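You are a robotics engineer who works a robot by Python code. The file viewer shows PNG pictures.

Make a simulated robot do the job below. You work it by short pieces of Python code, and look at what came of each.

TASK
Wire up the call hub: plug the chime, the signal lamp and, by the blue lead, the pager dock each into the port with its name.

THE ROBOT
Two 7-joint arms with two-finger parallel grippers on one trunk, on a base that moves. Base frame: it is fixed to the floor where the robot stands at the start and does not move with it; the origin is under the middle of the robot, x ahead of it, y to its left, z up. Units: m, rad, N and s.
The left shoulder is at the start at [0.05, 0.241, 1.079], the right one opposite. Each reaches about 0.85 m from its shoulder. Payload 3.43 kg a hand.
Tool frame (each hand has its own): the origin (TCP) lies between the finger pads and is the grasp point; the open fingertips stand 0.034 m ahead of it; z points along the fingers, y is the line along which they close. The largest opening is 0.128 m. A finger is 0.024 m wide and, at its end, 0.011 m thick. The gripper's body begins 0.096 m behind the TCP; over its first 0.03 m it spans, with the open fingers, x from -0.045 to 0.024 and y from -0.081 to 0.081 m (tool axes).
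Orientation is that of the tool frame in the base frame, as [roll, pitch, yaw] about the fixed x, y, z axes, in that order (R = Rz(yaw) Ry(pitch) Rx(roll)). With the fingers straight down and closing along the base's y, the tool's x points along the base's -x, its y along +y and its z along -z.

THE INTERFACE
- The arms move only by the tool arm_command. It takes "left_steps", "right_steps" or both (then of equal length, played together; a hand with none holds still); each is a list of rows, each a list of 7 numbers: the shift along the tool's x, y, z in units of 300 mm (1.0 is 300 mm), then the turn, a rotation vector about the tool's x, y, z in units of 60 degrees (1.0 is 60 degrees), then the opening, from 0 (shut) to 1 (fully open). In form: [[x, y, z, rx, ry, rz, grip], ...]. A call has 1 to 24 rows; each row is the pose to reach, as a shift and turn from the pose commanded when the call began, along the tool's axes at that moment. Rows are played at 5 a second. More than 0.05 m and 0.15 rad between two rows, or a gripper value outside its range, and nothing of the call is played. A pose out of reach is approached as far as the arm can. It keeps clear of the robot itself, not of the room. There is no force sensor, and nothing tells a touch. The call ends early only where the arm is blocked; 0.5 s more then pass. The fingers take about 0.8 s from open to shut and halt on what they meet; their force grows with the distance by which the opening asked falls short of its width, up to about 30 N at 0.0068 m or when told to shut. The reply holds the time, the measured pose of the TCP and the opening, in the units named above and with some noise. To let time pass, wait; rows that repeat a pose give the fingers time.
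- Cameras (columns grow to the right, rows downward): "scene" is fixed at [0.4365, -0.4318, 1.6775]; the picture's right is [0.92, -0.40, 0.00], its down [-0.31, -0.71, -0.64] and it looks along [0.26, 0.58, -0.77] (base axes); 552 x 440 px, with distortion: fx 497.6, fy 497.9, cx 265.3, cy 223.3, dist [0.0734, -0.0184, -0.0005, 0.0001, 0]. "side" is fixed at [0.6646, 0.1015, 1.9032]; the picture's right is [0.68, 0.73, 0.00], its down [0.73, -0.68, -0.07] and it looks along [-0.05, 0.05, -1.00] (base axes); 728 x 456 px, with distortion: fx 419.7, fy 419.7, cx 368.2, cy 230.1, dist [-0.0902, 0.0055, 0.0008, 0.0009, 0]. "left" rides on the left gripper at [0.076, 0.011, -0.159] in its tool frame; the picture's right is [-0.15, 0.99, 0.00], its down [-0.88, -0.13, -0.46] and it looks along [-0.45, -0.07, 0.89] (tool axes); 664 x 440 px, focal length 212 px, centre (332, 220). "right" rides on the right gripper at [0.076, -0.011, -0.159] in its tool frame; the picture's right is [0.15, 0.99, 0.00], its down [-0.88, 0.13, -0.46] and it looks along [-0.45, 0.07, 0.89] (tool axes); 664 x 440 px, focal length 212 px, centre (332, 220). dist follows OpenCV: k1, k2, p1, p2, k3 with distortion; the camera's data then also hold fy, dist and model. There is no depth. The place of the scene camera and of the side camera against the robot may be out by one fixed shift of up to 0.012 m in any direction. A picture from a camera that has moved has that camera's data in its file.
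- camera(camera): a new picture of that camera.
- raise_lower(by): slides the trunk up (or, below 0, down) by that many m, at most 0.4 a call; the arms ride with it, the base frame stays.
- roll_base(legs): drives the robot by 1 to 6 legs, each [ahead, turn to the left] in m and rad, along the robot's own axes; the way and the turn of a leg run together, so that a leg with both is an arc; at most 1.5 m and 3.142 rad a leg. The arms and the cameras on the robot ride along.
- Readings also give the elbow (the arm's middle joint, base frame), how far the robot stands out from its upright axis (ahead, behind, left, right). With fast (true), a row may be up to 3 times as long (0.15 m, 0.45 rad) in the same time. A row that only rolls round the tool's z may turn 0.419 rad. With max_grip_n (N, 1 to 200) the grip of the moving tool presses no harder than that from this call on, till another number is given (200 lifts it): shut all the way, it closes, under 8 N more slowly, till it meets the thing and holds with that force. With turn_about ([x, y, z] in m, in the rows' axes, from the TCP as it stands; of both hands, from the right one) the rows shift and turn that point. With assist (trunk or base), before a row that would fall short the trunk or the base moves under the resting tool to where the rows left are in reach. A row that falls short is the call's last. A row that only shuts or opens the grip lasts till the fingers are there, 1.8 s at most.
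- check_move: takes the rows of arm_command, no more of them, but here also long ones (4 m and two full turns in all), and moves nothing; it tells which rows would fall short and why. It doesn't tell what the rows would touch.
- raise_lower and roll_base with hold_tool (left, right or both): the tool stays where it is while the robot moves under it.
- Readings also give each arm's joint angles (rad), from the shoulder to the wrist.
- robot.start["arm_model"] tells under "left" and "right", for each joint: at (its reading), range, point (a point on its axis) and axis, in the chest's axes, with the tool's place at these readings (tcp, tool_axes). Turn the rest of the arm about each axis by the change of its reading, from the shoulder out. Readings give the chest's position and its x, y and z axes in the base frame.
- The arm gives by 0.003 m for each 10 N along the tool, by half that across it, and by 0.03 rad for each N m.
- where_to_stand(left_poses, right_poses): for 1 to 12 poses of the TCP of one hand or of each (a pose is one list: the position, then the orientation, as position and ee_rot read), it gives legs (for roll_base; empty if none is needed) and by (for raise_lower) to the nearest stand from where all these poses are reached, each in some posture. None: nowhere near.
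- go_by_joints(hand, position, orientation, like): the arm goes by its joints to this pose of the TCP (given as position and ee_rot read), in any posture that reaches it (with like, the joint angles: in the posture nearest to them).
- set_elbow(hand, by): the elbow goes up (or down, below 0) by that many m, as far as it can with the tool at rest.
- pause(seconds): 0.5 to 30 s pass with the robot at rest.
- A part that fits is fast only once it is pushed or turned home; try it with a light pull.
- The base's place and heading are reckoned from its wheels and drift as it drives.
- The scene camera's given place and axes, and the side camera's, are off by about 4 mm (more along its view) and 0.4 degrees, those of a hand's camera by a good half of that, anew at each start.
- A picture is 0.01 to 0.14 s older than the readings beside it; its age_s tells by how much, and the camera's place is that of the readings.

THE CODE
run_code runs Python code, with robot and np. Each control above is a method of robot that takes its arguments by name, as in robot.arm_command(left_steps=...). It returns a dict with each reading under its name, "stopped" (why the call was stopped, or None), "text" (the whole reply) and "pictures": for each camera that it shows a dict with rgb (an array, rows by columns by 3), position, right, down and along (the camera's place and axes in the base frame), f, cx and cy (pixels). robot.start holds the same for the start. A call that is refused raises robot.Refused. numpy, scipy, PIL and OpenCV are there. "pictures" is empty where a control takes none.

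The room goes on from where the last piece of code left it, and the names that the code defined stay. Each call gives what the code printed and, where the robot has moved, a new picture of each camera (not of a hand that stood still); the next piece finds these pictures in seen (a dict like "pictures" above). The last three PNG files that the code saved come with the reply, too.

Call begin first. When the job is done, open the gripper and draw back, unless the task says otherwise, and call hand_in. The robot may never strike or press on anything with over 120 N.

Request:
begin()

```text
The code runs in /workdir/runs/start0.
time: 0.0
left_position: [0.3731, 0.3625, 1.1397]
left_ee_rot: [-3.141, 0.001, -3.138]
left_gripper_width: 0.128
left_joint angles: [-0.159, 2.321, 0.555, 1.592, 2.344, -1.805, 0.398]
left_elbow: [0.1022, 0.4631, 1.2901]
right_position: [0.3042, -0.0229, 1.1253]
right_ee_rot: [-3.14, 0.0, -3.141]
right_gripper_width: 0.1282
right_joint angles: [2.033, 0.215, -1.122, 1.676, -1.007, 2.011, -1.445]
right_elbow: [0.3211, -0.2917, 1.2224]
trunk travel left (down, up): [-0.25, 0.151]
robot x, y, heading: [0.0009, 0.0038, -0.003]
stands out: [0.418, 0.28, 0.533, 0.352]
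chest position: [-0.0001, -0.0001, 1.0777]
chest axes: [[1.0, 0.0, 0.0], [0.0, 1.0, 0.0], [0.0, 0.0, 1.0]]
at 0 s; pictures: scene, right, left, side
```

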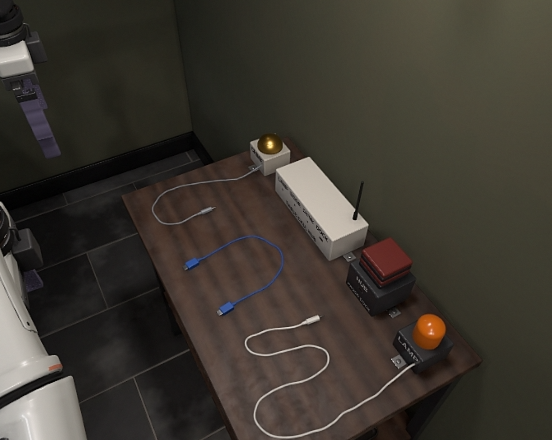

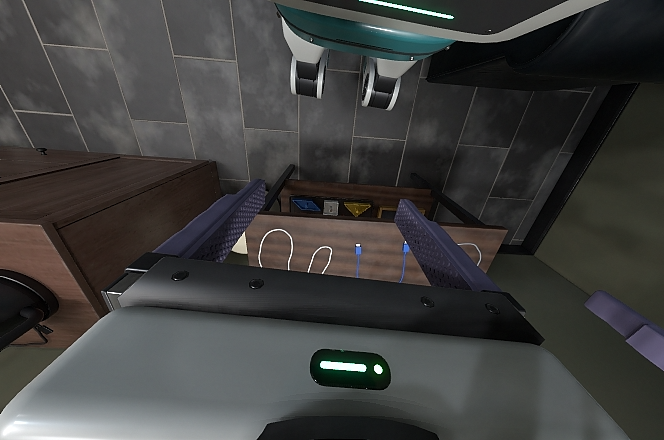

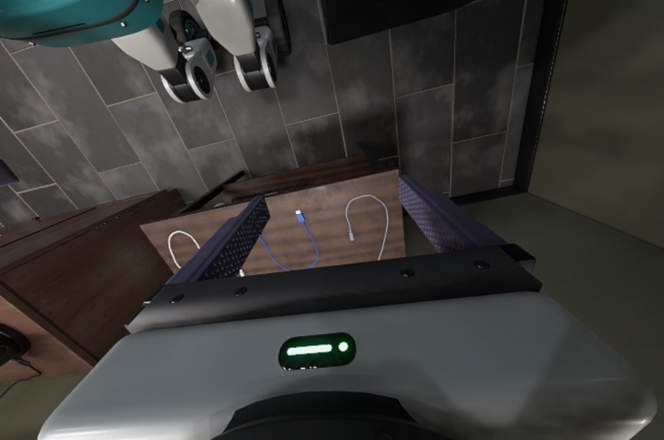

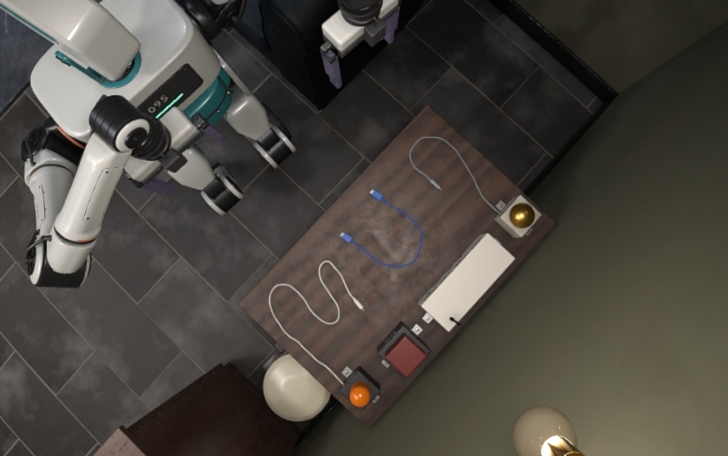

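```python
import cv2, json
from PIL import Image
s=robot.start
print(s.keys())
print(s['text'] if 'text' in s else '')
for k,v in s['pictures'].items():
    print(k,{a:(b if a!='rgb' else b.shape) for a,b in v.items()})
print(s['arm_model'])
def crop(p,box,sc,name):
    im=Image.fromarray(p['rgb'] if isinstance(p,dict) else p).crop(box)
    im=im.resize((int(im.width*sc),int(im.height*sc)),Image.BICUBIC); im.save(name)
crop(s['pictures']['scene'],(130,110,500,440),3,'a.png')
crop(s['pictures']['side'],(230,90,570,440),3,'b.png')
```

```text
dict_keys(['stopped', 'text', 'time', 'left_position', 'left_ee_rot', 'left_gripper_width', 'left_joint angles', 'left_elbow', 'right_position', 'right_ee_rot', 'right_gripper_width', 'right_joint angles', 'right_elbow', 'trunk travel left (down, up)', 'robot x, y, heading', 'stands out', 'chest position', 'chest axes', 'pictures', 'arm_model'])
time: 0.0
left_position: [0.3731, 0.3625, 1.1397]
left_ee_rot: [-3.141, 0.001, -3.138]
left_gripper_width: 0.128
left_joint angles: [-0.159, 2.321, 0.555, 1.592, 2.344, -1.805, 0.398]
left_elbow: [0.1022, 0.4631, 1.2901]
right_position: [0.3042, -0.0229, 1.1253]
right_ee_rot: [-3.14, 0.0, -3.141]
right_gripper_width: 0.1282
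right_joint angles: [2.033, 0.215, -1.122, 1.676, -1.007, 2.011, -1.445]
right_elbow: [0.3211, -0.2917, 1.2224]
trunk travel left (down, up): [-0.25, 0.151]
robot x, y, heading: [0.0009, 0.0038, -0.003]
stands out: [0.418, 0.28, 0.533, 0.352]
chest position: [-0.0001, -0.0001, 1.0777]
chest axes: [[1.0, 0.0, 0.0], [0.0, 1.0, 0.0], [0.0, 0.0, 1.0]]
scene {'position': array([ 0.4365, -0.4318,  1.6775]), 'right': array([ 0.9155, -0.4023,  0.    ]), 'down': array([-0.3102, -0.7059, -0.6367]), 'along': array([ 0.2562,  0.5829, -0.7711]), 'f': 497.6, 'cx': 265.3, 'cy': 223.3, 'fy': 497.9, 'dist': array([ 0.0734, -0.0184, -0.0005,  0.0001,  0.    ]), 'model': 'radial', 'age_s': 0.063, 'rgb': (440, 552, 3)}
right {'position': array([ 0.2281, -0.0336,  1.284 ]), 'right': array([-0.1454,  0.9893,  0.0016]), 'down': array([0.8803, 0.1286, 0.4566]), 'along': array([ 0.4515,  0.0677, -0.8897]), 'f': 212.2, 'cx': 332.0, 'cy': 220.0, 'age_s': 0.029, 'rgb': (440, 664, 3)}
left {'position': array([0.2964, 0.3729, 1.299 ]), 'right': array([ 0.1457,  0.9894, -0.0014]), 'down': array([ 0.8802, -0.129 ,  0.4567]), 'along': array([ 0.4516, -0.0677, -0.8896]), 'f': 212.2, 'cx': 332.0, 'cy': 220.0, 'age_s': 0.049, 'rgb': (440, 664, 3)}
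side {'position': array([0.6646, 0.1015, 1.9032]), 'right': array([0.6788, 0.7343, 0.    ]), 'down': array([ 0.7323, -0.677 , -0.0733]), 'along': array([-0.0538,  0.0498, -0.9973]), 'f': 419.7, 'cx': 368.2, 'cy': 230.1, 'fy': 419.7, 'dist': array([-0.0902,  0.0055,  0.0008,  0.0009,  0.    ]), 'model': 'radial', 'age_s': 0.048, 'rgb': (456, 728, 3)}
{'left': {'at': [-0.15917, 2.32094, 0.55571, 1.59191, 2.3431, -1.80519, 0.39706], 'range': [[-1.15192, 2.96706], [-0.40143, 2.56563], [-2.56563, 2.56563], [0.03491, 2.51327], [-2.86234, 2.86234], [-2.00713, 2.00713], [-3.00197, 3.00197]], 'point': [[0.05, 0.1767, 0.0], [0.05, 0.2411, 0.0], [0.06, 0.3092, 0.0626], [0.1015, 0.4608, 0.2136], [0.1902, 0.4392, 0.2494], [0.3733, 0.3627, 0.2968], [0.3732, 0.3627, 0.2418]], 'axis': [[0.0, -1.0, 0.0], [0.9874, 0.0, -0.1584], [-0.108, -0.7316, -0.6731], [0.4224, 0.5791, -0.6973], [-0.8974, 0.375, -0.2322], [-0.3858, -0.9226, 0.0008], [0.0004, 0.0007, 1.0]], 'slides': [False, False, False, False, False, False, False], 'tcp': [0.3732, 0.3626, 0.0608], 'tool_axes': [[-1.0, -0.001, 0.0004], [-0.001, 1.0, -0.0007], [-0.0004, -0.0007, -1.0]]}, 'right': {'at': [2.03296, 0.21468, -1.12242, 1.67587, -1.00758, 2.00992, -1.44548], 'range': [[-1.15192, 2.96706], [-0.40143, 2.56563], [-2.56563, 2.56563], [0.03491, 2.51327], [-2.86234, 2.86234], [-2.00713, 2.00713], [-3.00197, 3.00197]], 'point': [[0.05, -0.1768, 0.0], [0.05, -0.2412, 0.0], [0.1313, -0.261, 0.0405], [0.3207, -0.2896, 0.1445], [0.3272, -0.2058, 0.195], [0.3041, -0.0226, 0.2818], [0.3041, -0.0226, 0.2268]], 'axis': [[0.0, -1.0, 0.0], [0.4459, 0.0, -0.8951], [0.8745, -0.213, 0.4357], [-0.4845, -0.4236, 0.7654], [-0.1131, 0.898, 0.4253], [-0.9921, -0.1251, 0.0002], [-0.0003, 0.0001, -1.0]], 'slides': [False, False, False, False, False,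 False, False], 'tcp': [0.304, -0.0226, 0.0458], 'tool_axes': [[-1.0, 0.0, 0.0003], [0.0, 1.0, 0.0001], [-0.0003, 0.0001, -1.0]]}}
at 0 s; pictures: a.png, b.png
```

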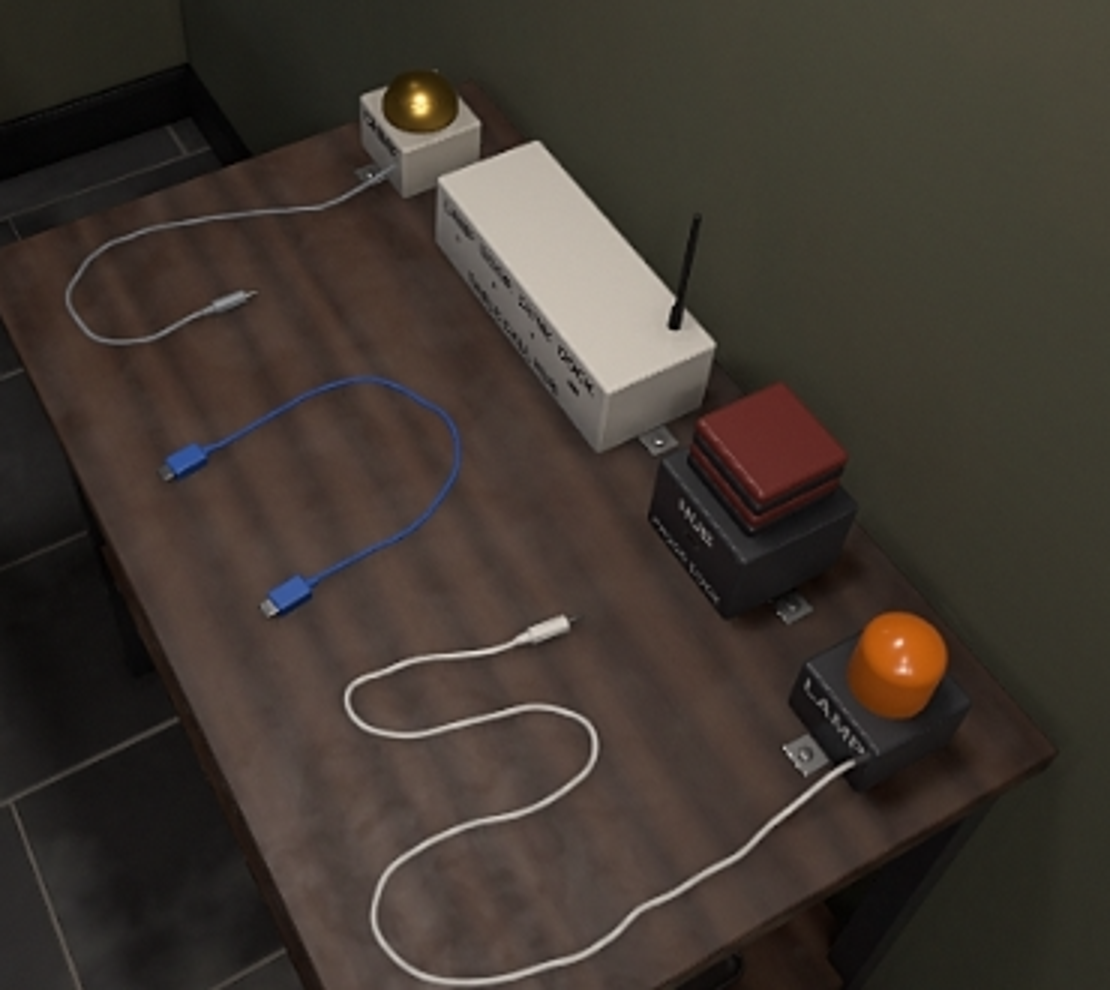

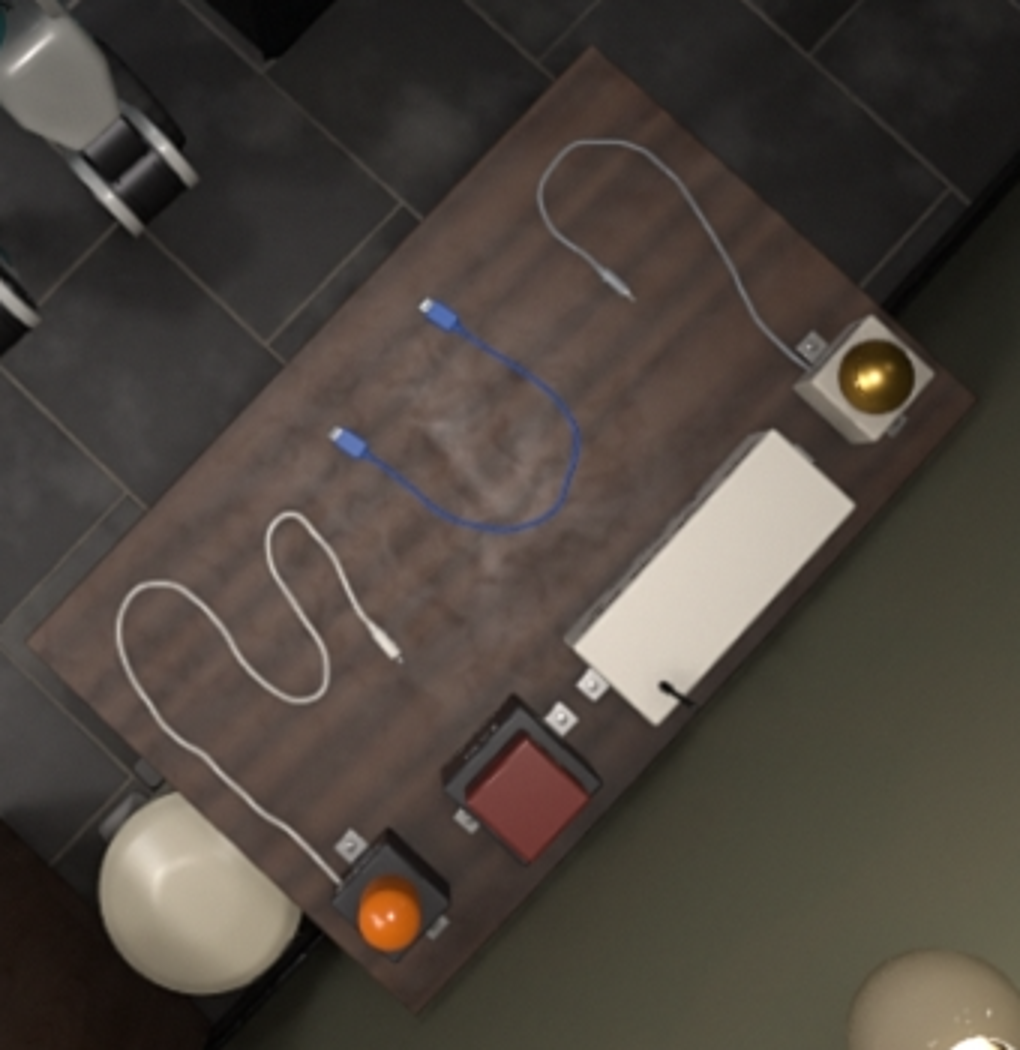

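```python
from scipy.spatial.transform import Rotation as Rot
np.set_printoptions(precision=4,suppress=True,linewidth=160)
def Kd(p):
    K=np.array([[p['f'],0,p['cx']],[0,p.get('fy',p['f']),p['cy']],[0,0,1.]])
    return K,np.array(p.get('dist',np.zeros(5)),float)
def Rc(p): return np.array([p['right'],p['down'],p['along']])
def ray(p,uv):
    K,d=Kd(p)
    n=cv2.undistortPoints(np.array([[uv]],float),K,d)[0,0]
    v=Rc(p).T@np.array([n[0],n[1],1.]); return np.array(p['position']),v/np.linalg.norm(v)
def proj(p,X):
    K,d=Kd(p); X=np.atleast_2d(np.array(X,float))
    c=(X-p['position'])@Rc(p).T
    return cv2.projectPoints(c,np.zeros(3),np.zeros(3),K,d)[0][:,0].squeeze()
def tri(obs):
    A=np.zeros((3,3));b=np.zeros(3);rs=[]
    for p,uv in obs:
        o,v=ray(p,uv);M=np.eye(3)-np.outer(v,v);A+=M;b+=M@o;rs.append((o,M))
    X=np.linalg.solve(A,b)
    return X,np.array([np.linalg.norm(M@(X-o)) for o,M in rs])
def onz(p,uv,z):
    o,v=ray(p,uv);return o+v*(z-o[2])/v[2]
def onplane(p,uv,P,n):
    o,v=ray(p,uv);return o+v*((np.array(P)-o)@n)/(v@n)
S0=s['pictures']['scene'];D0=s['pictures']['side']
fa=lambda x,y:(130+(x+.5)/3-.5,110+(y+.5)/3-.5)
fb=lambda x,y:(230+(x+.5)/3-.5,90+(y+.5)/3-.5)
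pts={'hub FL top':((438,180),(771,430)),'hub BL top':((538,142),(854,506)),'hub FR top':((607,394),(574,648)),'hub BR top':((716,343),(656,725)),
'blue1':((186,460),(439,314)),'blue2':((290,594),(349,443)),'grey':((232,301),(615,283)),'greytip':((256,293),(634,299)),'white':((549,629),(385,642)),'whitetip':((577,619),(402,661)),
'tabBR':((1056,752),(419,1013)),'screw':((659,442),(593,684)),'screw lamp':((805,754),(351,845)),'screw chime':((369,175),(811,346)),'ant':((697,215),(693,704)),'dockFR':((745,537),(446,789))}
for k,(a,b) in pts.items(): print(k,*tri([(S0,fa(*a)),(D0,fb(*b))]))
```

```text
hub FL top [0.8238 0.383  0.7972] [0.0006 0.0006]
hub BL top [0.9228 0.3917 0.7957] [0.0013 0.0013]
hub FR top [0.8428 0.1238 0.8021] [0.0008 0.0008]
hub BR top [0.9389 0.1305 0.8068] [0.0009 0.0009]
blue1 [0.5447 0.2437 0.7322] [0.0028 0.0028]
blue2 [0.5764 0.0999 0.7352] [0.0021 0.0021]
grey [0.634  0.3881 0.7252] [0.0013 0.0013]
greytip [0.657  0.392  0.7208] [0.0009 0.0009]
white [0.7336 0.0001 0.7355] [0.0018 0.0018]
whitetip [ 0.7566 -0.0001  0.7335] [0.0012 0.0012]
tabBR [ 1.0056 -0.2097  0.7248] [0.0001 0.0001]
screw [0.8924 0.1153 0.7247] [0.0001 0.0001]
screw lamp [ 0.848  -0.1487  0.7338] [0.0007 0.0007]
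screw chime [0.8035 0.4878 0.7178] [0.0008 0.0008]
ant [0.9177 0.159  0.9261] [0. 0.]
dockFR [ 0.8521 -0.0368  0.8346] [0.0008 0.0008]
at 0 s; pictures: none, as the robot has not moved
```

```python
for n,uv in dict(NL=fb(592,46),NR=fb(28,640),FL=fb(974,398),FR=fb(419,1013)).items(): print(n,onz(D0,uv,0.725))
for n,uv in dict(w1=(293,152),w1b=(276,167),w2=(242,196),w2b=(224,213)).items(): print(n,onz(D0,uv,0.08))
for n,uv in dict(ch=(190,105),ch2=(160,125)).items(): print(n,onz(D0,uv,1.1))
R0=s['pictures']['right']
for uv in [(308,98),(378,108)]: print(onz(R0,uv,0.06))
crop(R0,(230,60,530,290),3.5,'a.png')
print(robot.where_to_stand(left_poses=[[0.8,0.35,0.79,np.pi,0.0,np.pi],[0.8,0.15,0.79,np.pi,0.0,np.pi],[0.55,0.24,0.76,np.pi,0,np.pi]]))
print(Rot.from_euler('xyz',[np.pi,0.5,np.pi]).as_matrix())
```

```text
NL [0.4491 0.5335 0.725 ]
NR [ 0.5052 -0.246   0.725 ]
FL [0.9468 0.5675 0.725 ]
FR [ 1.0056 -0.2097  0.725 ]
w1 [0.0834 0.1834 0.08  ]
w1b [0.0823 0.0827 0.08  ]
w2 [ 0.0759 -0.1148  0.08  ]
w2b [ 0.0776 -0.2241  0.08  ]
ch [0.1913 0.0494 1.1   ]
ch2 [ 0.1797 -0.0225  1.1   ]
[ 0.1876 -0.1591  0.06  ]
[0.1798 0.1984 0.06  ]
{'stopped': None, 'text': 'legs: [[0.225, 0.0], [0.0, -0.262]]\nby: 0.0', 'legs': [[0.225, 0.0], [0.0, -0.262]], 'by': 0.0, 'pictures': {}}
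[[-0.8776  0.      0.4794]
 [ 0.      1.      0.    ]
 [-0.4794  0.     -0.8776]]
at 0 s; pictures: scene, side, a.png
```

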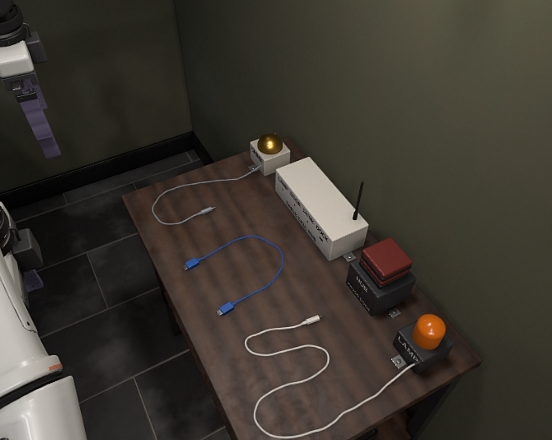

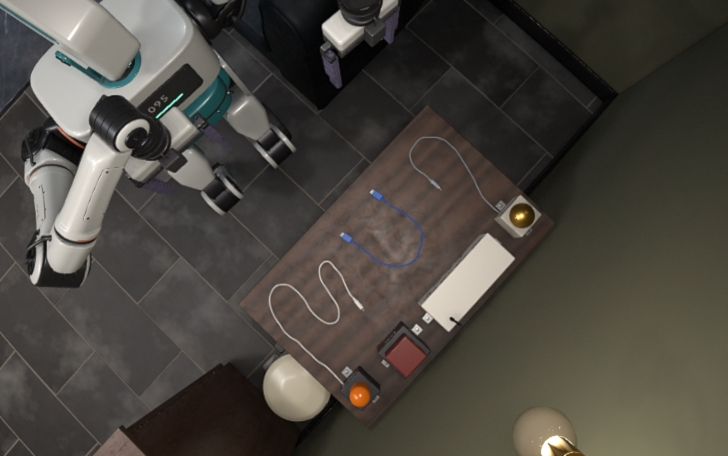

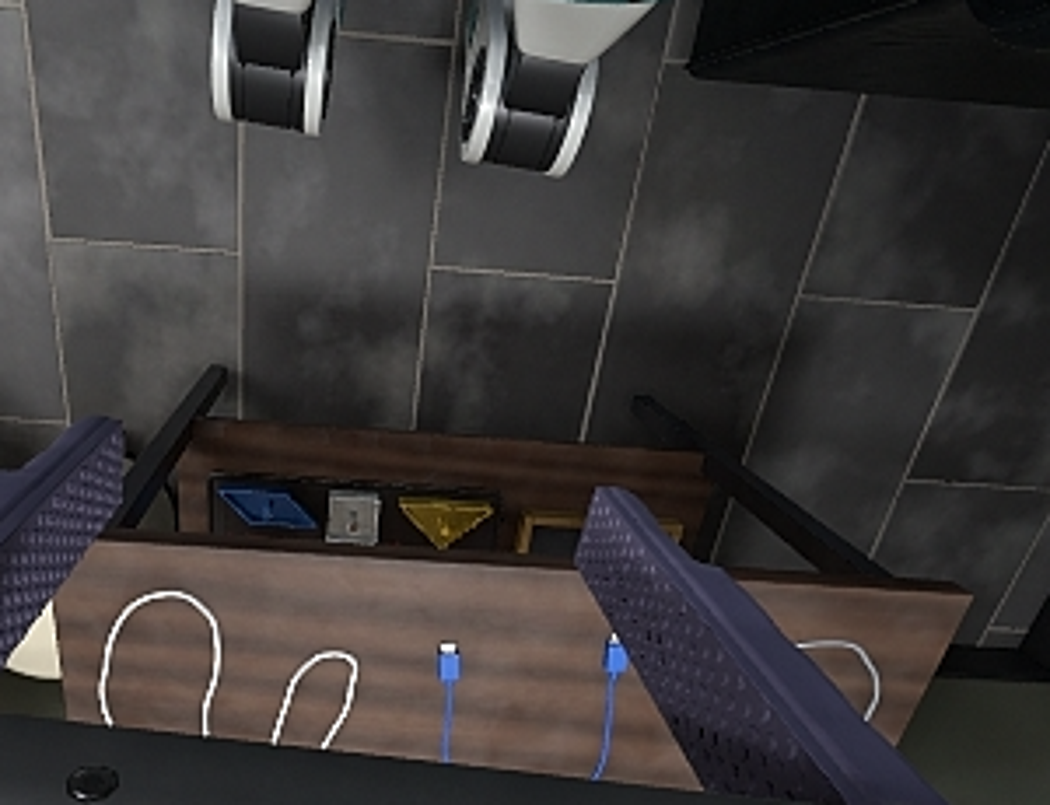

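```python
r=robot.roll_base(legs=[[0.21,0.0]])
print(r['text'])
last=r
```

```text
time: 1.9
left_position: [0.5811, 0.3629, 1.1404]
left_ee_rot: [-3.141, 0.001, -3.14]
left_gripper_width: 0.128
left_joint angles: [-0.159, 2.321, 0.555, 1.592, 2.342, -1.805, 0.398]
left_elbow: [0.3116, 0.4596, 1.2916]
right_position: [0.5124, -0.0235, 1.1255]
right_ee_rot: [-3.14, 0.0, 3.141]
right_gripper_width: 0.1282
right_joint angles: [2.033, 0.215, -1.122, 1.676, -1.007, 2.011, -1.445]
right_elbow: [0.5269, -0.2893, 1.2249]
trunk travel left (down, up): [-0.25, 0.151]
robot x, y, heading: [0.2089, 0.0024, -0.004]
stands out: [0.419, 0.28, 0.533, 0.352]
chest position: [0.2076, 0.0005, 1.079]
chest axes: [[1.0, -0.0013, -0.0004], [0.0013, 1.0, 0.0], [0.0004, 0.0, 1.0]]
at 2 s; pictures: scene, right, left, side
```

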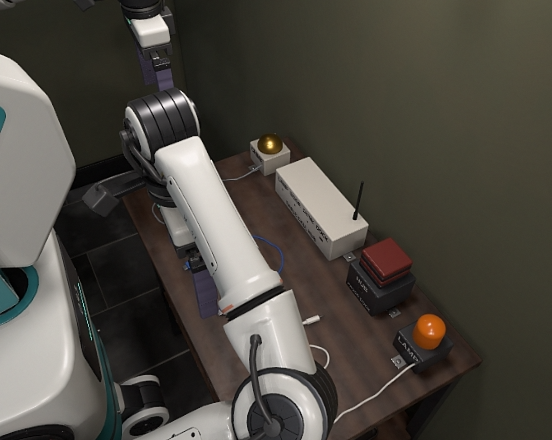

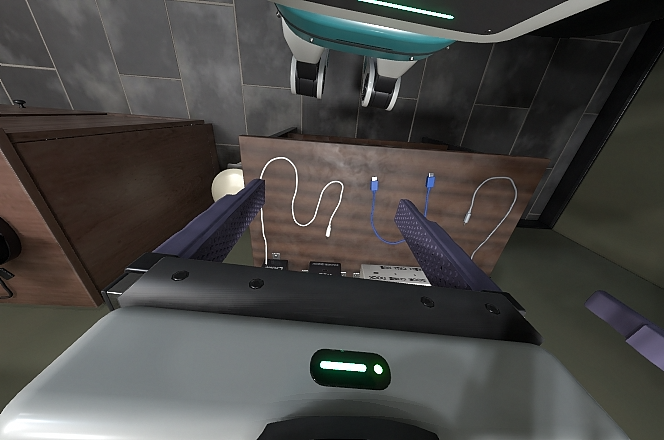

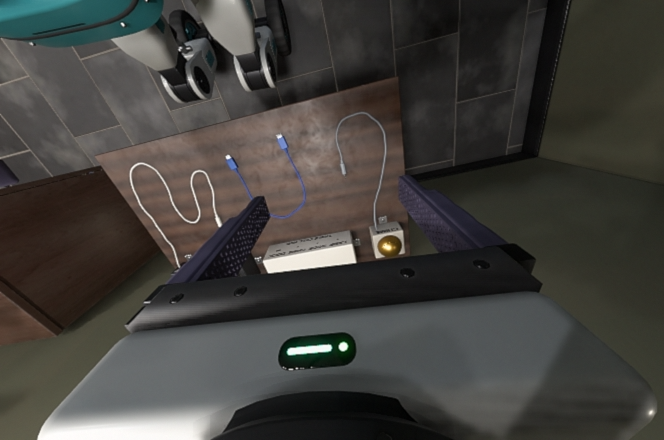

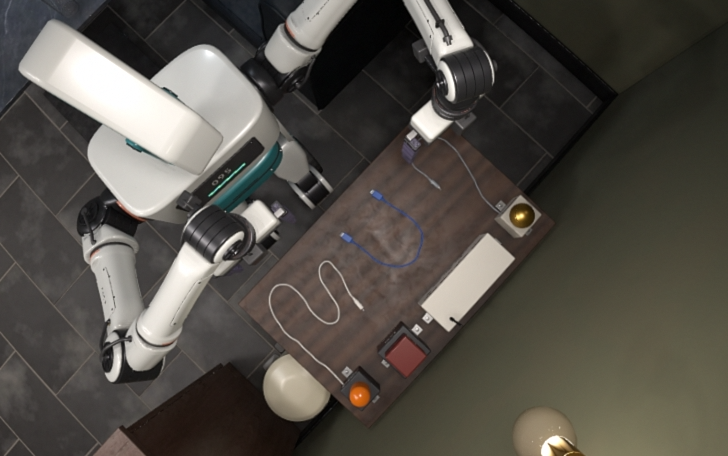

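```python
def ori(yaw=0,tilt=0,roll=0):
    # degrees; tilt>0: fingers lean forward; roll about the forward horizontal axis
    return (Rot.from_euler('z',yaw,degrees=True)*Rot.from_euler('x',roll,degrees=True)*Rot.from_euler('xyz',[np.pi,np.radians(tilt),np.pi])).as_matrix()
def meas(h,r=None):
    r=r or last
    return np.array(r[h+'_position']),Rot.from_euler('xyz',r[h+'_ee_rot']).as_matrix()
cmd={h:meas(h) for h in('left','right')}
grip={'left':1.0,'right':1.0}
def rows_for(h,wps,step=0.03,rstep=0.12,g=None):
    p0,R0=cmd[h];pa,Ra=p0,R0;rows=[];poses=[]
    for p,R in wps:
        p=np.array(p,float);R=Ra if R is None else R
        rv=Rot.from_matrix(Ra.T@R).as_rotvec()
        n=max(1,int(np.ceil(max(np.linalg.norm(p-pa)/step,np.linalg.norm(rv)/rstep))))
        for i in range(1,n+1):
            poses.append((pa+(p-pa)*i/n,Ra@Rot.from_rotvec(rv*i/n).as_matrix()))
        pa,Ra=p,R
    return poses
def torow(h,pose,g,base=None):
    p0,R0=base or cmd[h];p,R=pose
    return [float(x) for x in list(R0.T@(p-p0)/0.3)+list(Rot.from_matrix(R0.T@R).as_rotvec()/np.radians(60))+[g]]
def path(h,wps,step=0.03,rstep=0.12,g=None,hold=0,quiet=False,**kw):
    global last
    if g is not None: grip[h]=g
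    poses=rows_for(h,wps,step,rstep);poses+= [poses[-1]]*hold
    while poses:
        ch,poses=poses[:20],poses[20:]
        r=robot.arm_command(**{h+'_steps':[torow(h,q,grip[h]) for q in ch]},**kw);last=r
        cmd[h]=ch[-1]
        p,R=meas(h);e=p-cmd[h][0];ea=np.degrees(Rot.from_matrix(R@cmd[h][1].T).as_rotvec())
        if r['stopped']:
            print('STOPPED',r['stopped']);print(r['text']);cmd[h]=meas(h);return r
    if not quiet: print(h,'at',p,'err mm',(e*1000).round(1),'deg',ea.round(2),'w',r[h+'_gripper_width'],'q',np.round(r[h+'_joint angles'],2),'elb',r[h+'_elbow'])
    return r
def go(h,p,R=None,**kw): return path(h,[(p,R)],**kw)
def chk(h,wps):
    r=robot.check_move(**{h+'_steps':[torow(h,(np.array(p),R),grip[h]) for p,R in wps]});print(r['text']);return r
chk('left',[([0.65,0.3,0.95],ori(4,30)),([0.76,0.25,0.82],ori(4,45))])
```

```text
every row is in reach
at 2 s; pictures: scene, side
```

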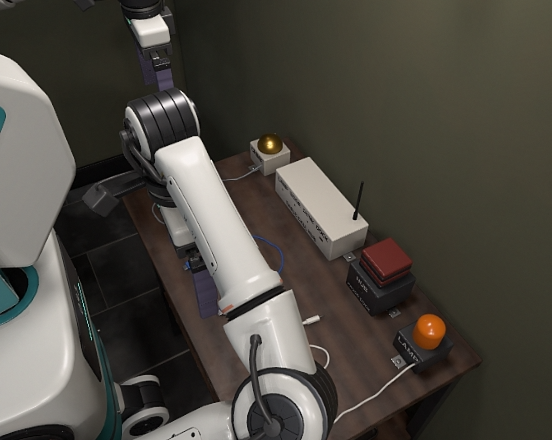

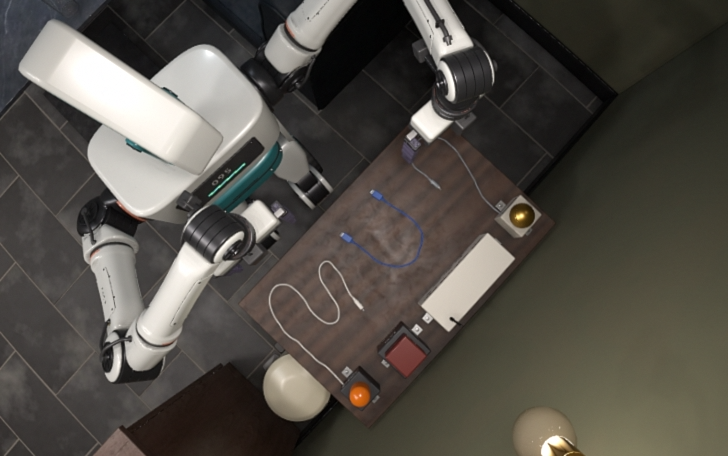

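```python
r=path('left',[([0.65,0.3,0.98],ori(4,30)),([0.78,0.25,0.83],ori(4,50))])
def snap(c,n=1):
    ps=[robot.camera(camera=c)['pictures'][c] for i in range(n)]
    p=dict(ps[-1]);p['rgb']=np.mean([q['rgb'].astype(float) for q in ps],0).round().astype(np.uint8)
    for k in('position','right','down','along'): p[k]=np.mean([q[k] for q in ps],0)
    return p
def view(p,box,sc,name,flip=False,gam=1.0,grid=0):
    im=p['rgb'][box[1]:box[3],box[0]:box[2]]
    im=(255*(im/255.)**gam).astype(np.uint8)
    im=cv2.resize(im,None,fx=sc,fy=sc,interpolation=cv2.INTER_CUBIC)
    if grid:
        for u in range((box[0]//grid+1)*grid,box[2],grid):
            x=int((u-box[0]+.5)*sc);cv2.line(im,(x,0),(x,8),(255,255,0),1);cv2.putText(im,str(u),(x-12,20),0,0.4,(255,255,0),1)
        for v in range((box[1]//grid+1)*grid,box[3],grid):
            y=int((v-box[1]+.5)*sc);cv2.line(im,(0,y),(8,y),(255,255,0),1);cv2.putText(im,str(v),(10,y+4),0,0.4,(255,255,0),1)
    if flip: im=im[::-1,::-1]
    Image.fromarray(np.ascontiguousarray(im)).save(name)
L1=snap('left',4)
view(L1,(160,60,500,290),3.5,'a.png',flip=True)
```

```text
left at [0.7798 0.2488 0.828 ] err mm [-0.2 -1.2 -2. ] deg [-0.22  0.25 -0.26] w 0.128 q [-1.09  2.44  0.61  2.04  0.48 -0.87  2.  ] elb [0.4835, 0.4319, 1.1768]
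at 5 s; pictures: scene, left, side, a.png
```

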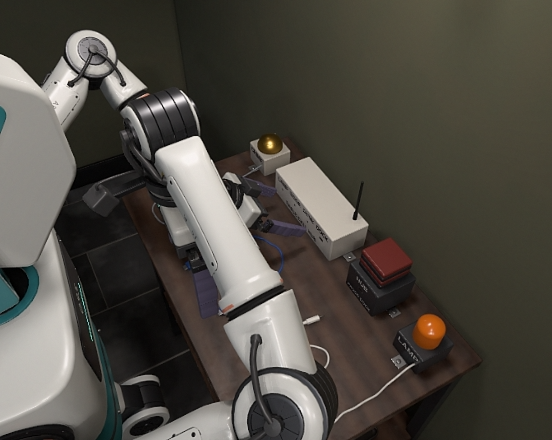

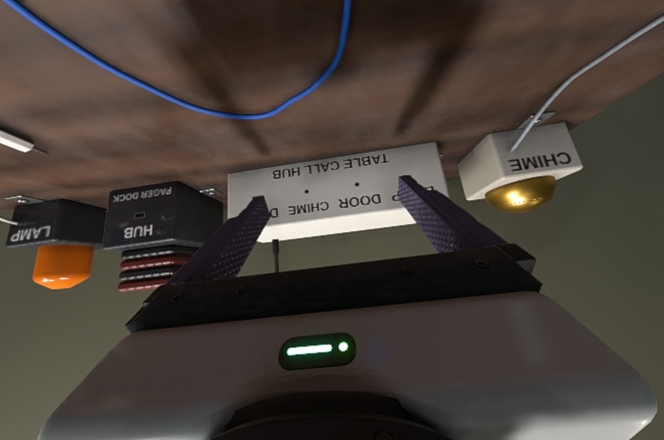

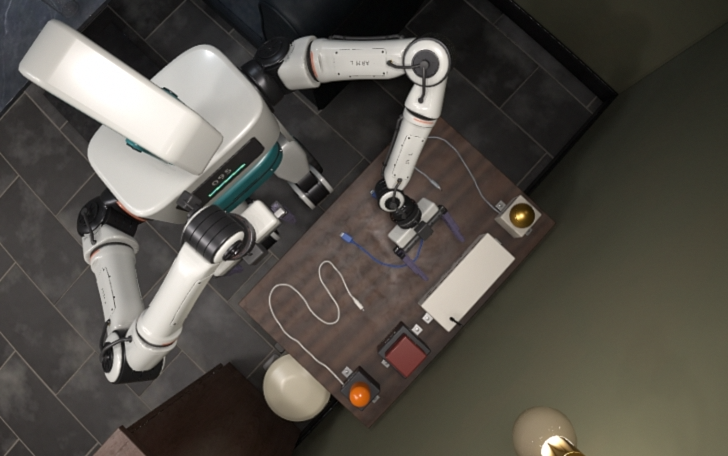

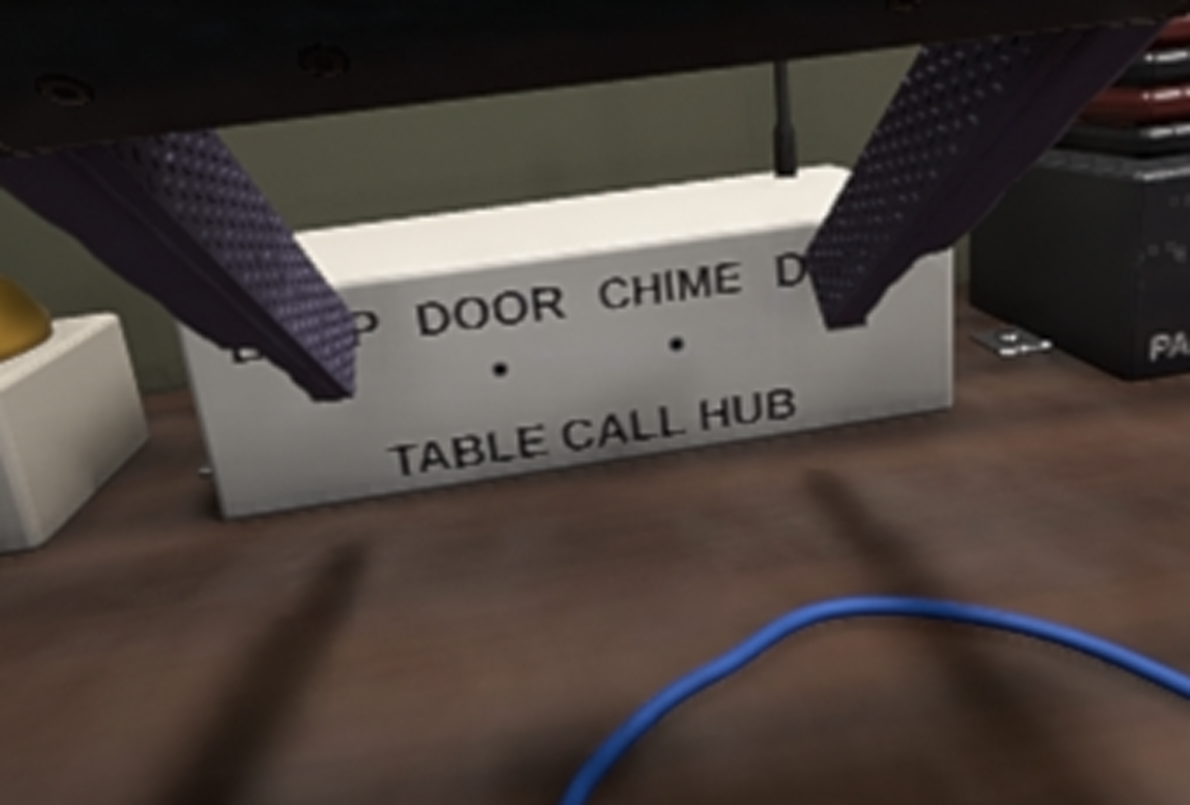

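```python
r=robot.set_elbow(hand='left',by=-0.1);last=r;print(r['text'])
cmd['left']=meas('left')
go('left',[0.83,0.345,0.845],ori(4,50),hold=2);L2=snap('left',4)
go('left',[0.835,0.22,0.845],ori(4,50),hold=2);L3=snap('left',4)
go('left',[0.82,0.16,0.84],ori(4,50),hold=2);L4=snap('left',4)
view(L2,(160,60,500,290),3.5,'a.png',flip=True)
view(L3,(160,60,500,290),3.5,'b.png',flip=True)
view(L4,(160,60,500,290),3.5,'c.png',flip=True)
```

```text
time: 6.0
left_position: [0.7808, 0.2496, 0.8295]
left_ee_rot: [-3.138, 0.868, -3.072]
left_gripper_width: 0.128
left_joint angles: [-1.161, 2.379, 0.696, 2.028, 0.489, -0.909, 1.915]
left_elbow: [0.4792, 0.4468, 1.1614]
left hand out of reach, approached as far as the arm can: row 1
right_position: [0.5128, -0.0236, 1.1253]
right_ee_rot: [-3.14, 0.0, 3.141]
right_gripper_width: 0.1282
right_joint angles: [2.028, 0.216, -1.124, 1.684, -1.011, 2.005, -1.443]
right_elbow: [0.5308, -0.2896, 1.221]
trunk travel left (down, up): [-0.25, 0.151]
robot x, y, heading: [0.2082, -0.0003, -0.001]
stands out: [0.61, 0.28, 0.519, 0.353]
chest position: [0.2084, -0.0011, 1.0813]
chest axes: [[1.0, -0.0013, -0.0001], [0.0013, 1.0, 0.0001], [0.0001, -0.0001, 1.0]]
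left at [0.8211 0.3342 0.8472] err mm [ -8.9 -10.8   2.2] deg [-1.21  0.61 -3.34] w 0.128 q [-1.    2.26  0.52  1.83  0.59 -0.52  1.69] elb [0.4426, 0.4741, 1.1742]
STOPPED stopped in row 3 (left hand): the arm was blocked; the commanded pose is now the measured one
time: 8.3
left_position: [0.825, 0.3176, 0.8516]
left_ee_rot: [-3.126, 0.871, -3.089]
left_gripper_width: 0.128
left_joint angles: [-1.03, 2.313, 0.562, 1.843, 0.588, -0.607, 1.74]
left_elbow: [0.4542, 0.4633, 1.1782]
right_position: [0.5123, -0.0206, 1.1244]
right_ee_rot: [-3.14, 0.0, -3.141]
right_gripper_width: 0.1282
right_joint angles: [2.032, 0.213, -1.124, 1.679, -1.009, 2.007, -1.443]
right_elbow: [0.5336, -0.2884, 1.2231]
left joints allow a turn about the tool's z of: [5.236, -1.396]
trunk travel left (down, up): [-0.252, 0.15]
robot x, y, heading: [0.2085, 0.0, 0.001]
stands out: [0.653, 0.28, 0.537, 0.351]
chest position: [0.2081, 0.0008, 1.0802]
chest axes: [[1.0, 0.0008, 0.0005], [-0.0008, 1.0, -0.0002], [-0.0005, 0.0002, 1.0]]
stopped in row 3 (left hand): the arm was blocked; the commanded pose is now the measured one
STOPPED stopped in row 3 (left hand): the arm was blocked; the commanded pose is now the measured one
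time: 9.4
left_position: [0.8262, 0.3179, 0.8504]
left_ee_rot: [-3.137, 0.881, -3.077]
left_gripper_width: 0.128
left_joint angles: [-1.047, 2.325, 0.583, 1.845, 0.578, -0.648, 1.761]
left_elbow: [0.4555, 0.4618, 1.1769]
right_position: [0.512, -0.0194, 1.1247]
right_ee_rot: [3.139, 0.0, -3.138]
right_gripper_width: 0.1282
right_joint angles: [2.032, 0.213, -1.124, 1.677, -1.009, 2.007, -1.443]
right_elbow: [0.5299, -0.2885, 1.2215]
left joints allow a turn about the tool's z of: [5.061, -1.396]
trunk travel left (down, up): [-0.252, 0.149]
robot x, y, heading: [0.2058, -0.0007, 0.002]
stands out: [0.657, 0.28, 0.535, 0.351]
chest position: [0.2074, 0.0007, 1.0815]
chest axes: [[1.0, 0.003, 0.0005], [-0.003, 1.0, -0.0006], [-0.0005, 0.0005, 1.0]]
stopped in row 3 (left hand): the arm was blocked; the commanded pose is now the measured one
at 9 s; pictures: scene, right, left, side, a.png, b.png, c.png
```

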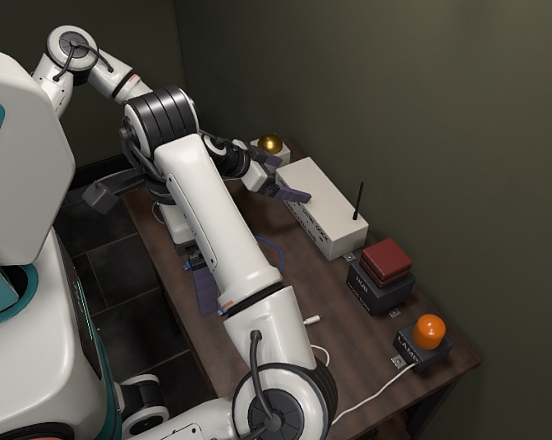

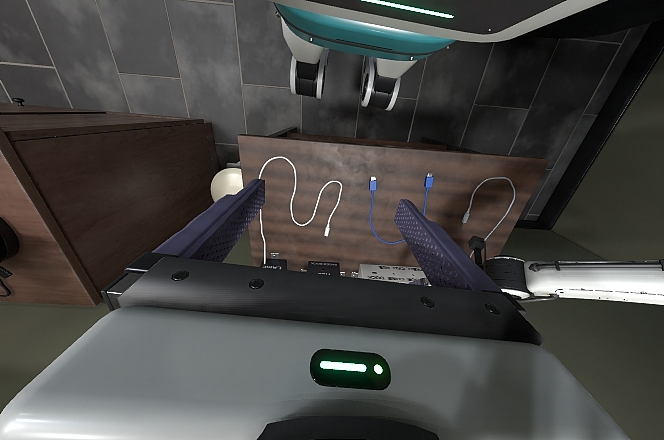

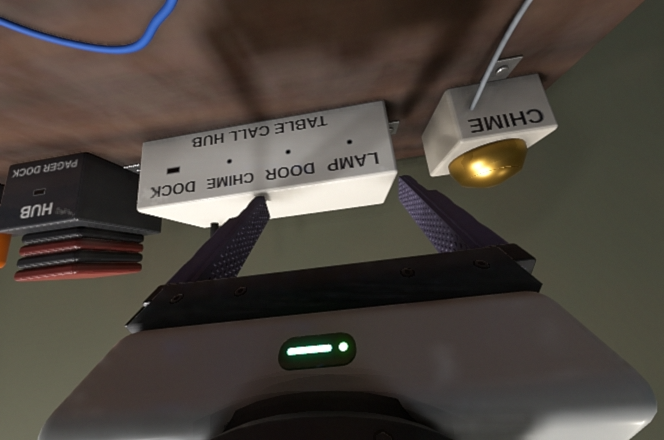

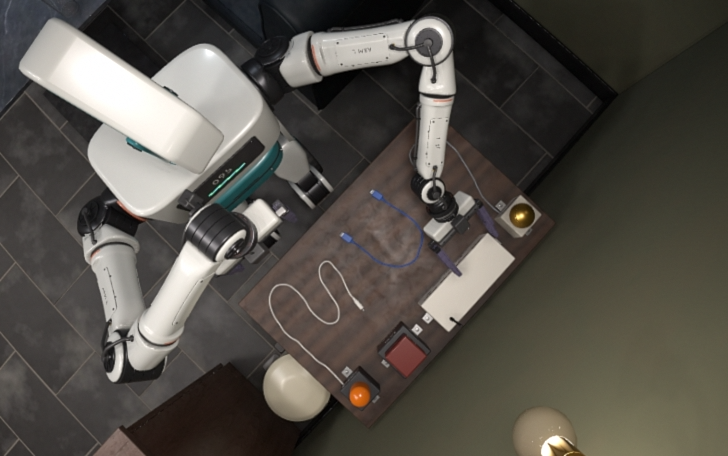

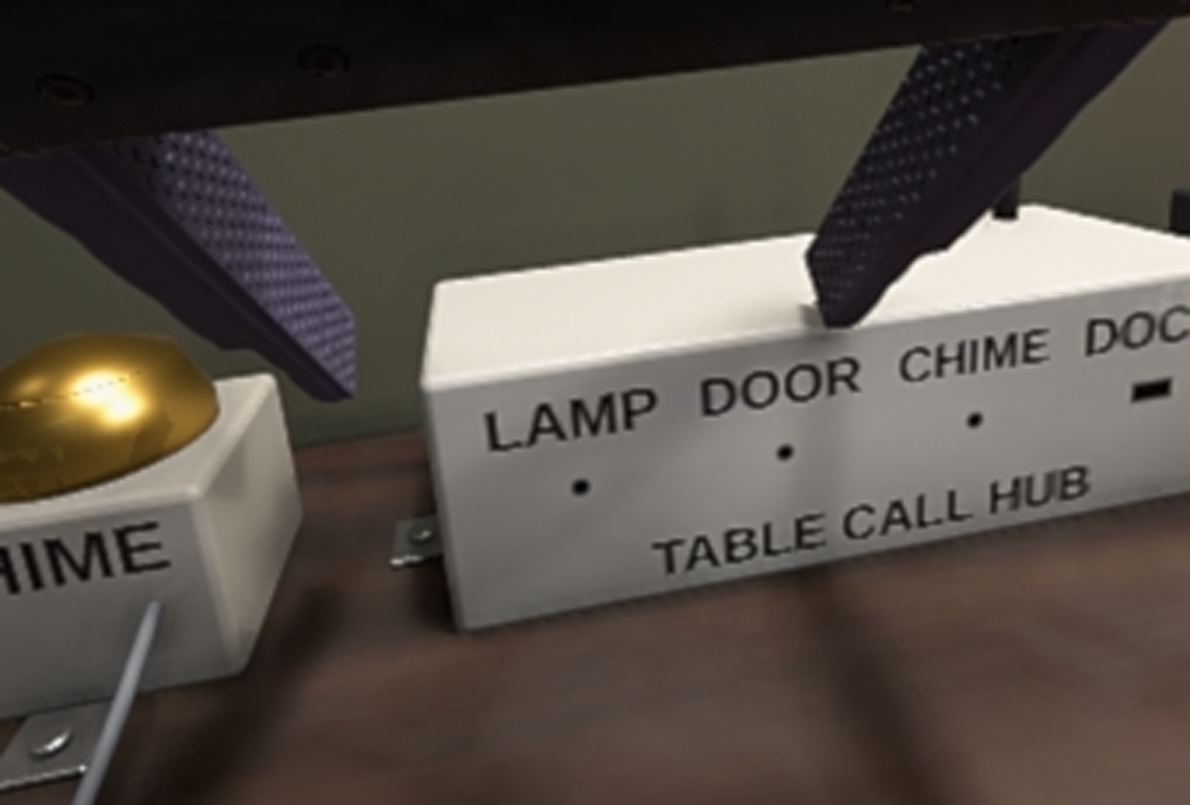

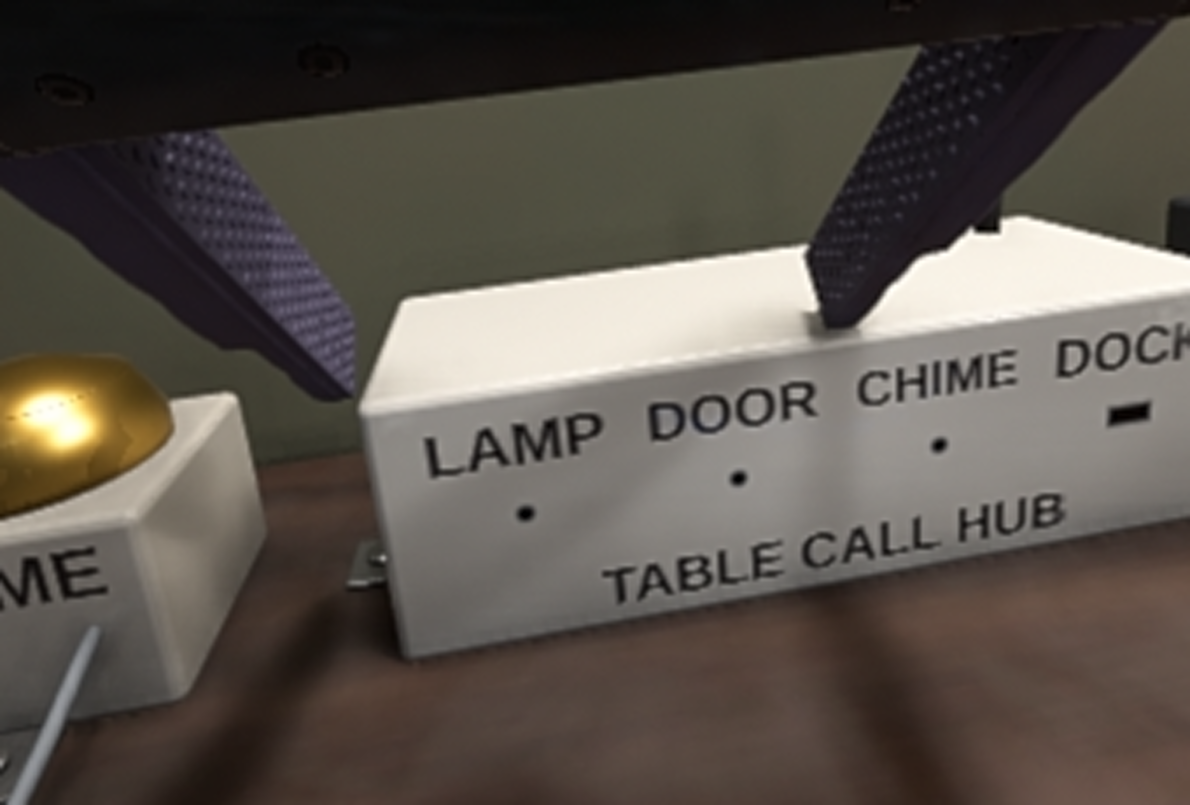

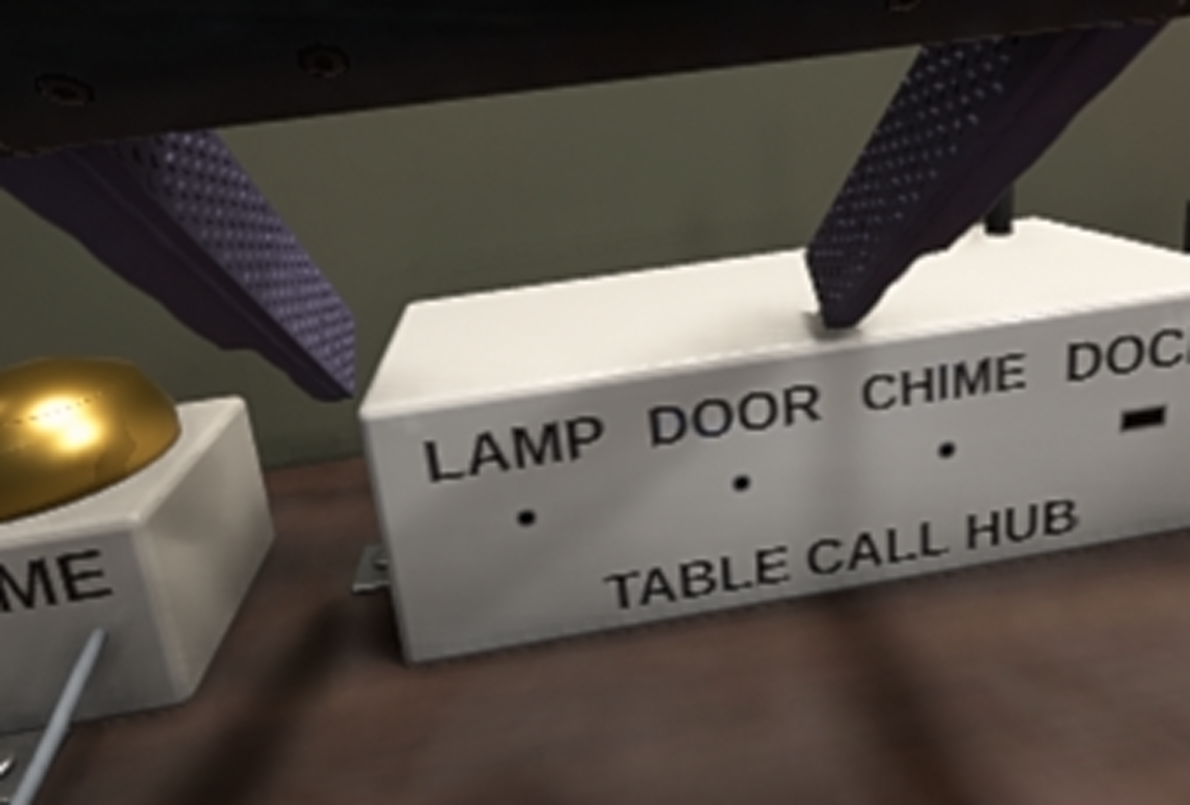

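```python
class Halt(Exception): pass
def path(h,wps,step=0.03,rstep=0.12,g=None,hold=0,quiet=False,tol=0.005,**kw):
    global last
    if g is not None: grip[h]=g
    poses=rows_for(h,wps,step,rstep);poses+= [poses[-1]]*hold
    while poses:
        ch,poses=poses[:22],poses[22:]
        r=robot.arm_command(**{h+'_steps':[torow(h,q,grip[h]) for q in ch]},**kw);last=r
        cmd[h]=ch[-1]
        p,R=meas(h);e=p-cmd[h][0];ea=np.degrees(Rot.from_matrix(R@cmd[h][1].T).as_rotvec())
        if r['stopped'] or 'out of reach' in r['text']:
            print(r['text']);cmd[h]=meas(h);raise Halt('stopped')
    if not quiet or np.linalg.norm(e)>tol: print(h,'at',p,'err mm',(e*1000).round(1),'deg',ea.round(2),'w',r[h+'_gripper_width'],'q',np.round(r[h+'_joint angles'],2),'elb',r[h+'_elbow'])
    if np.linalg.norm(e)>tol: raise Halt('off pose')
    return r
cmd['left']=meas('left')
go('left',cmd['left'][0]+[-0.01,0,0.03],None,hold=2)
L5=snap('left',4)
fL=lambda x,y:(160+(1189-x+.5)/3.5-.5,60+(804-y+.5)/3.5-.5)
print(tri([(L1,fL(500,369)),(L2,fL(785,452)),(L4,fL(741,483))]))
print(tri([(L1,fL(676,344)),(L2,fL(975,420)),(L4,fL(946,450))]))
print(tri([(L1,fL(224,517)),(L2,fL(460,631)),(L4,fL(409,662))]))
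```

```text
left at [0.8175 0.3152 0.8794] err mm [ 1.3 -2.7 -1. ] deg [0.07 0.06 0.09] w 0.128 q [-0.94  2.31  0.55  1.91  0.67 -0.66  1.7 ] elb [0.4408, 0.4656, 1.195]
(array([0.8392, 0.2806, 0.7792]), array([0.0005, 0.0006, 0.0001]))
(array([0.843 , 0.2208, 0.7795]), array([0.0006, 0.0007, 0.0001]))
(array([0.8323, 0.379 , 0.7401]), array([0.0003, 0.0002, 0.0003]))
at 10 s; pictures: scene, left, side
```

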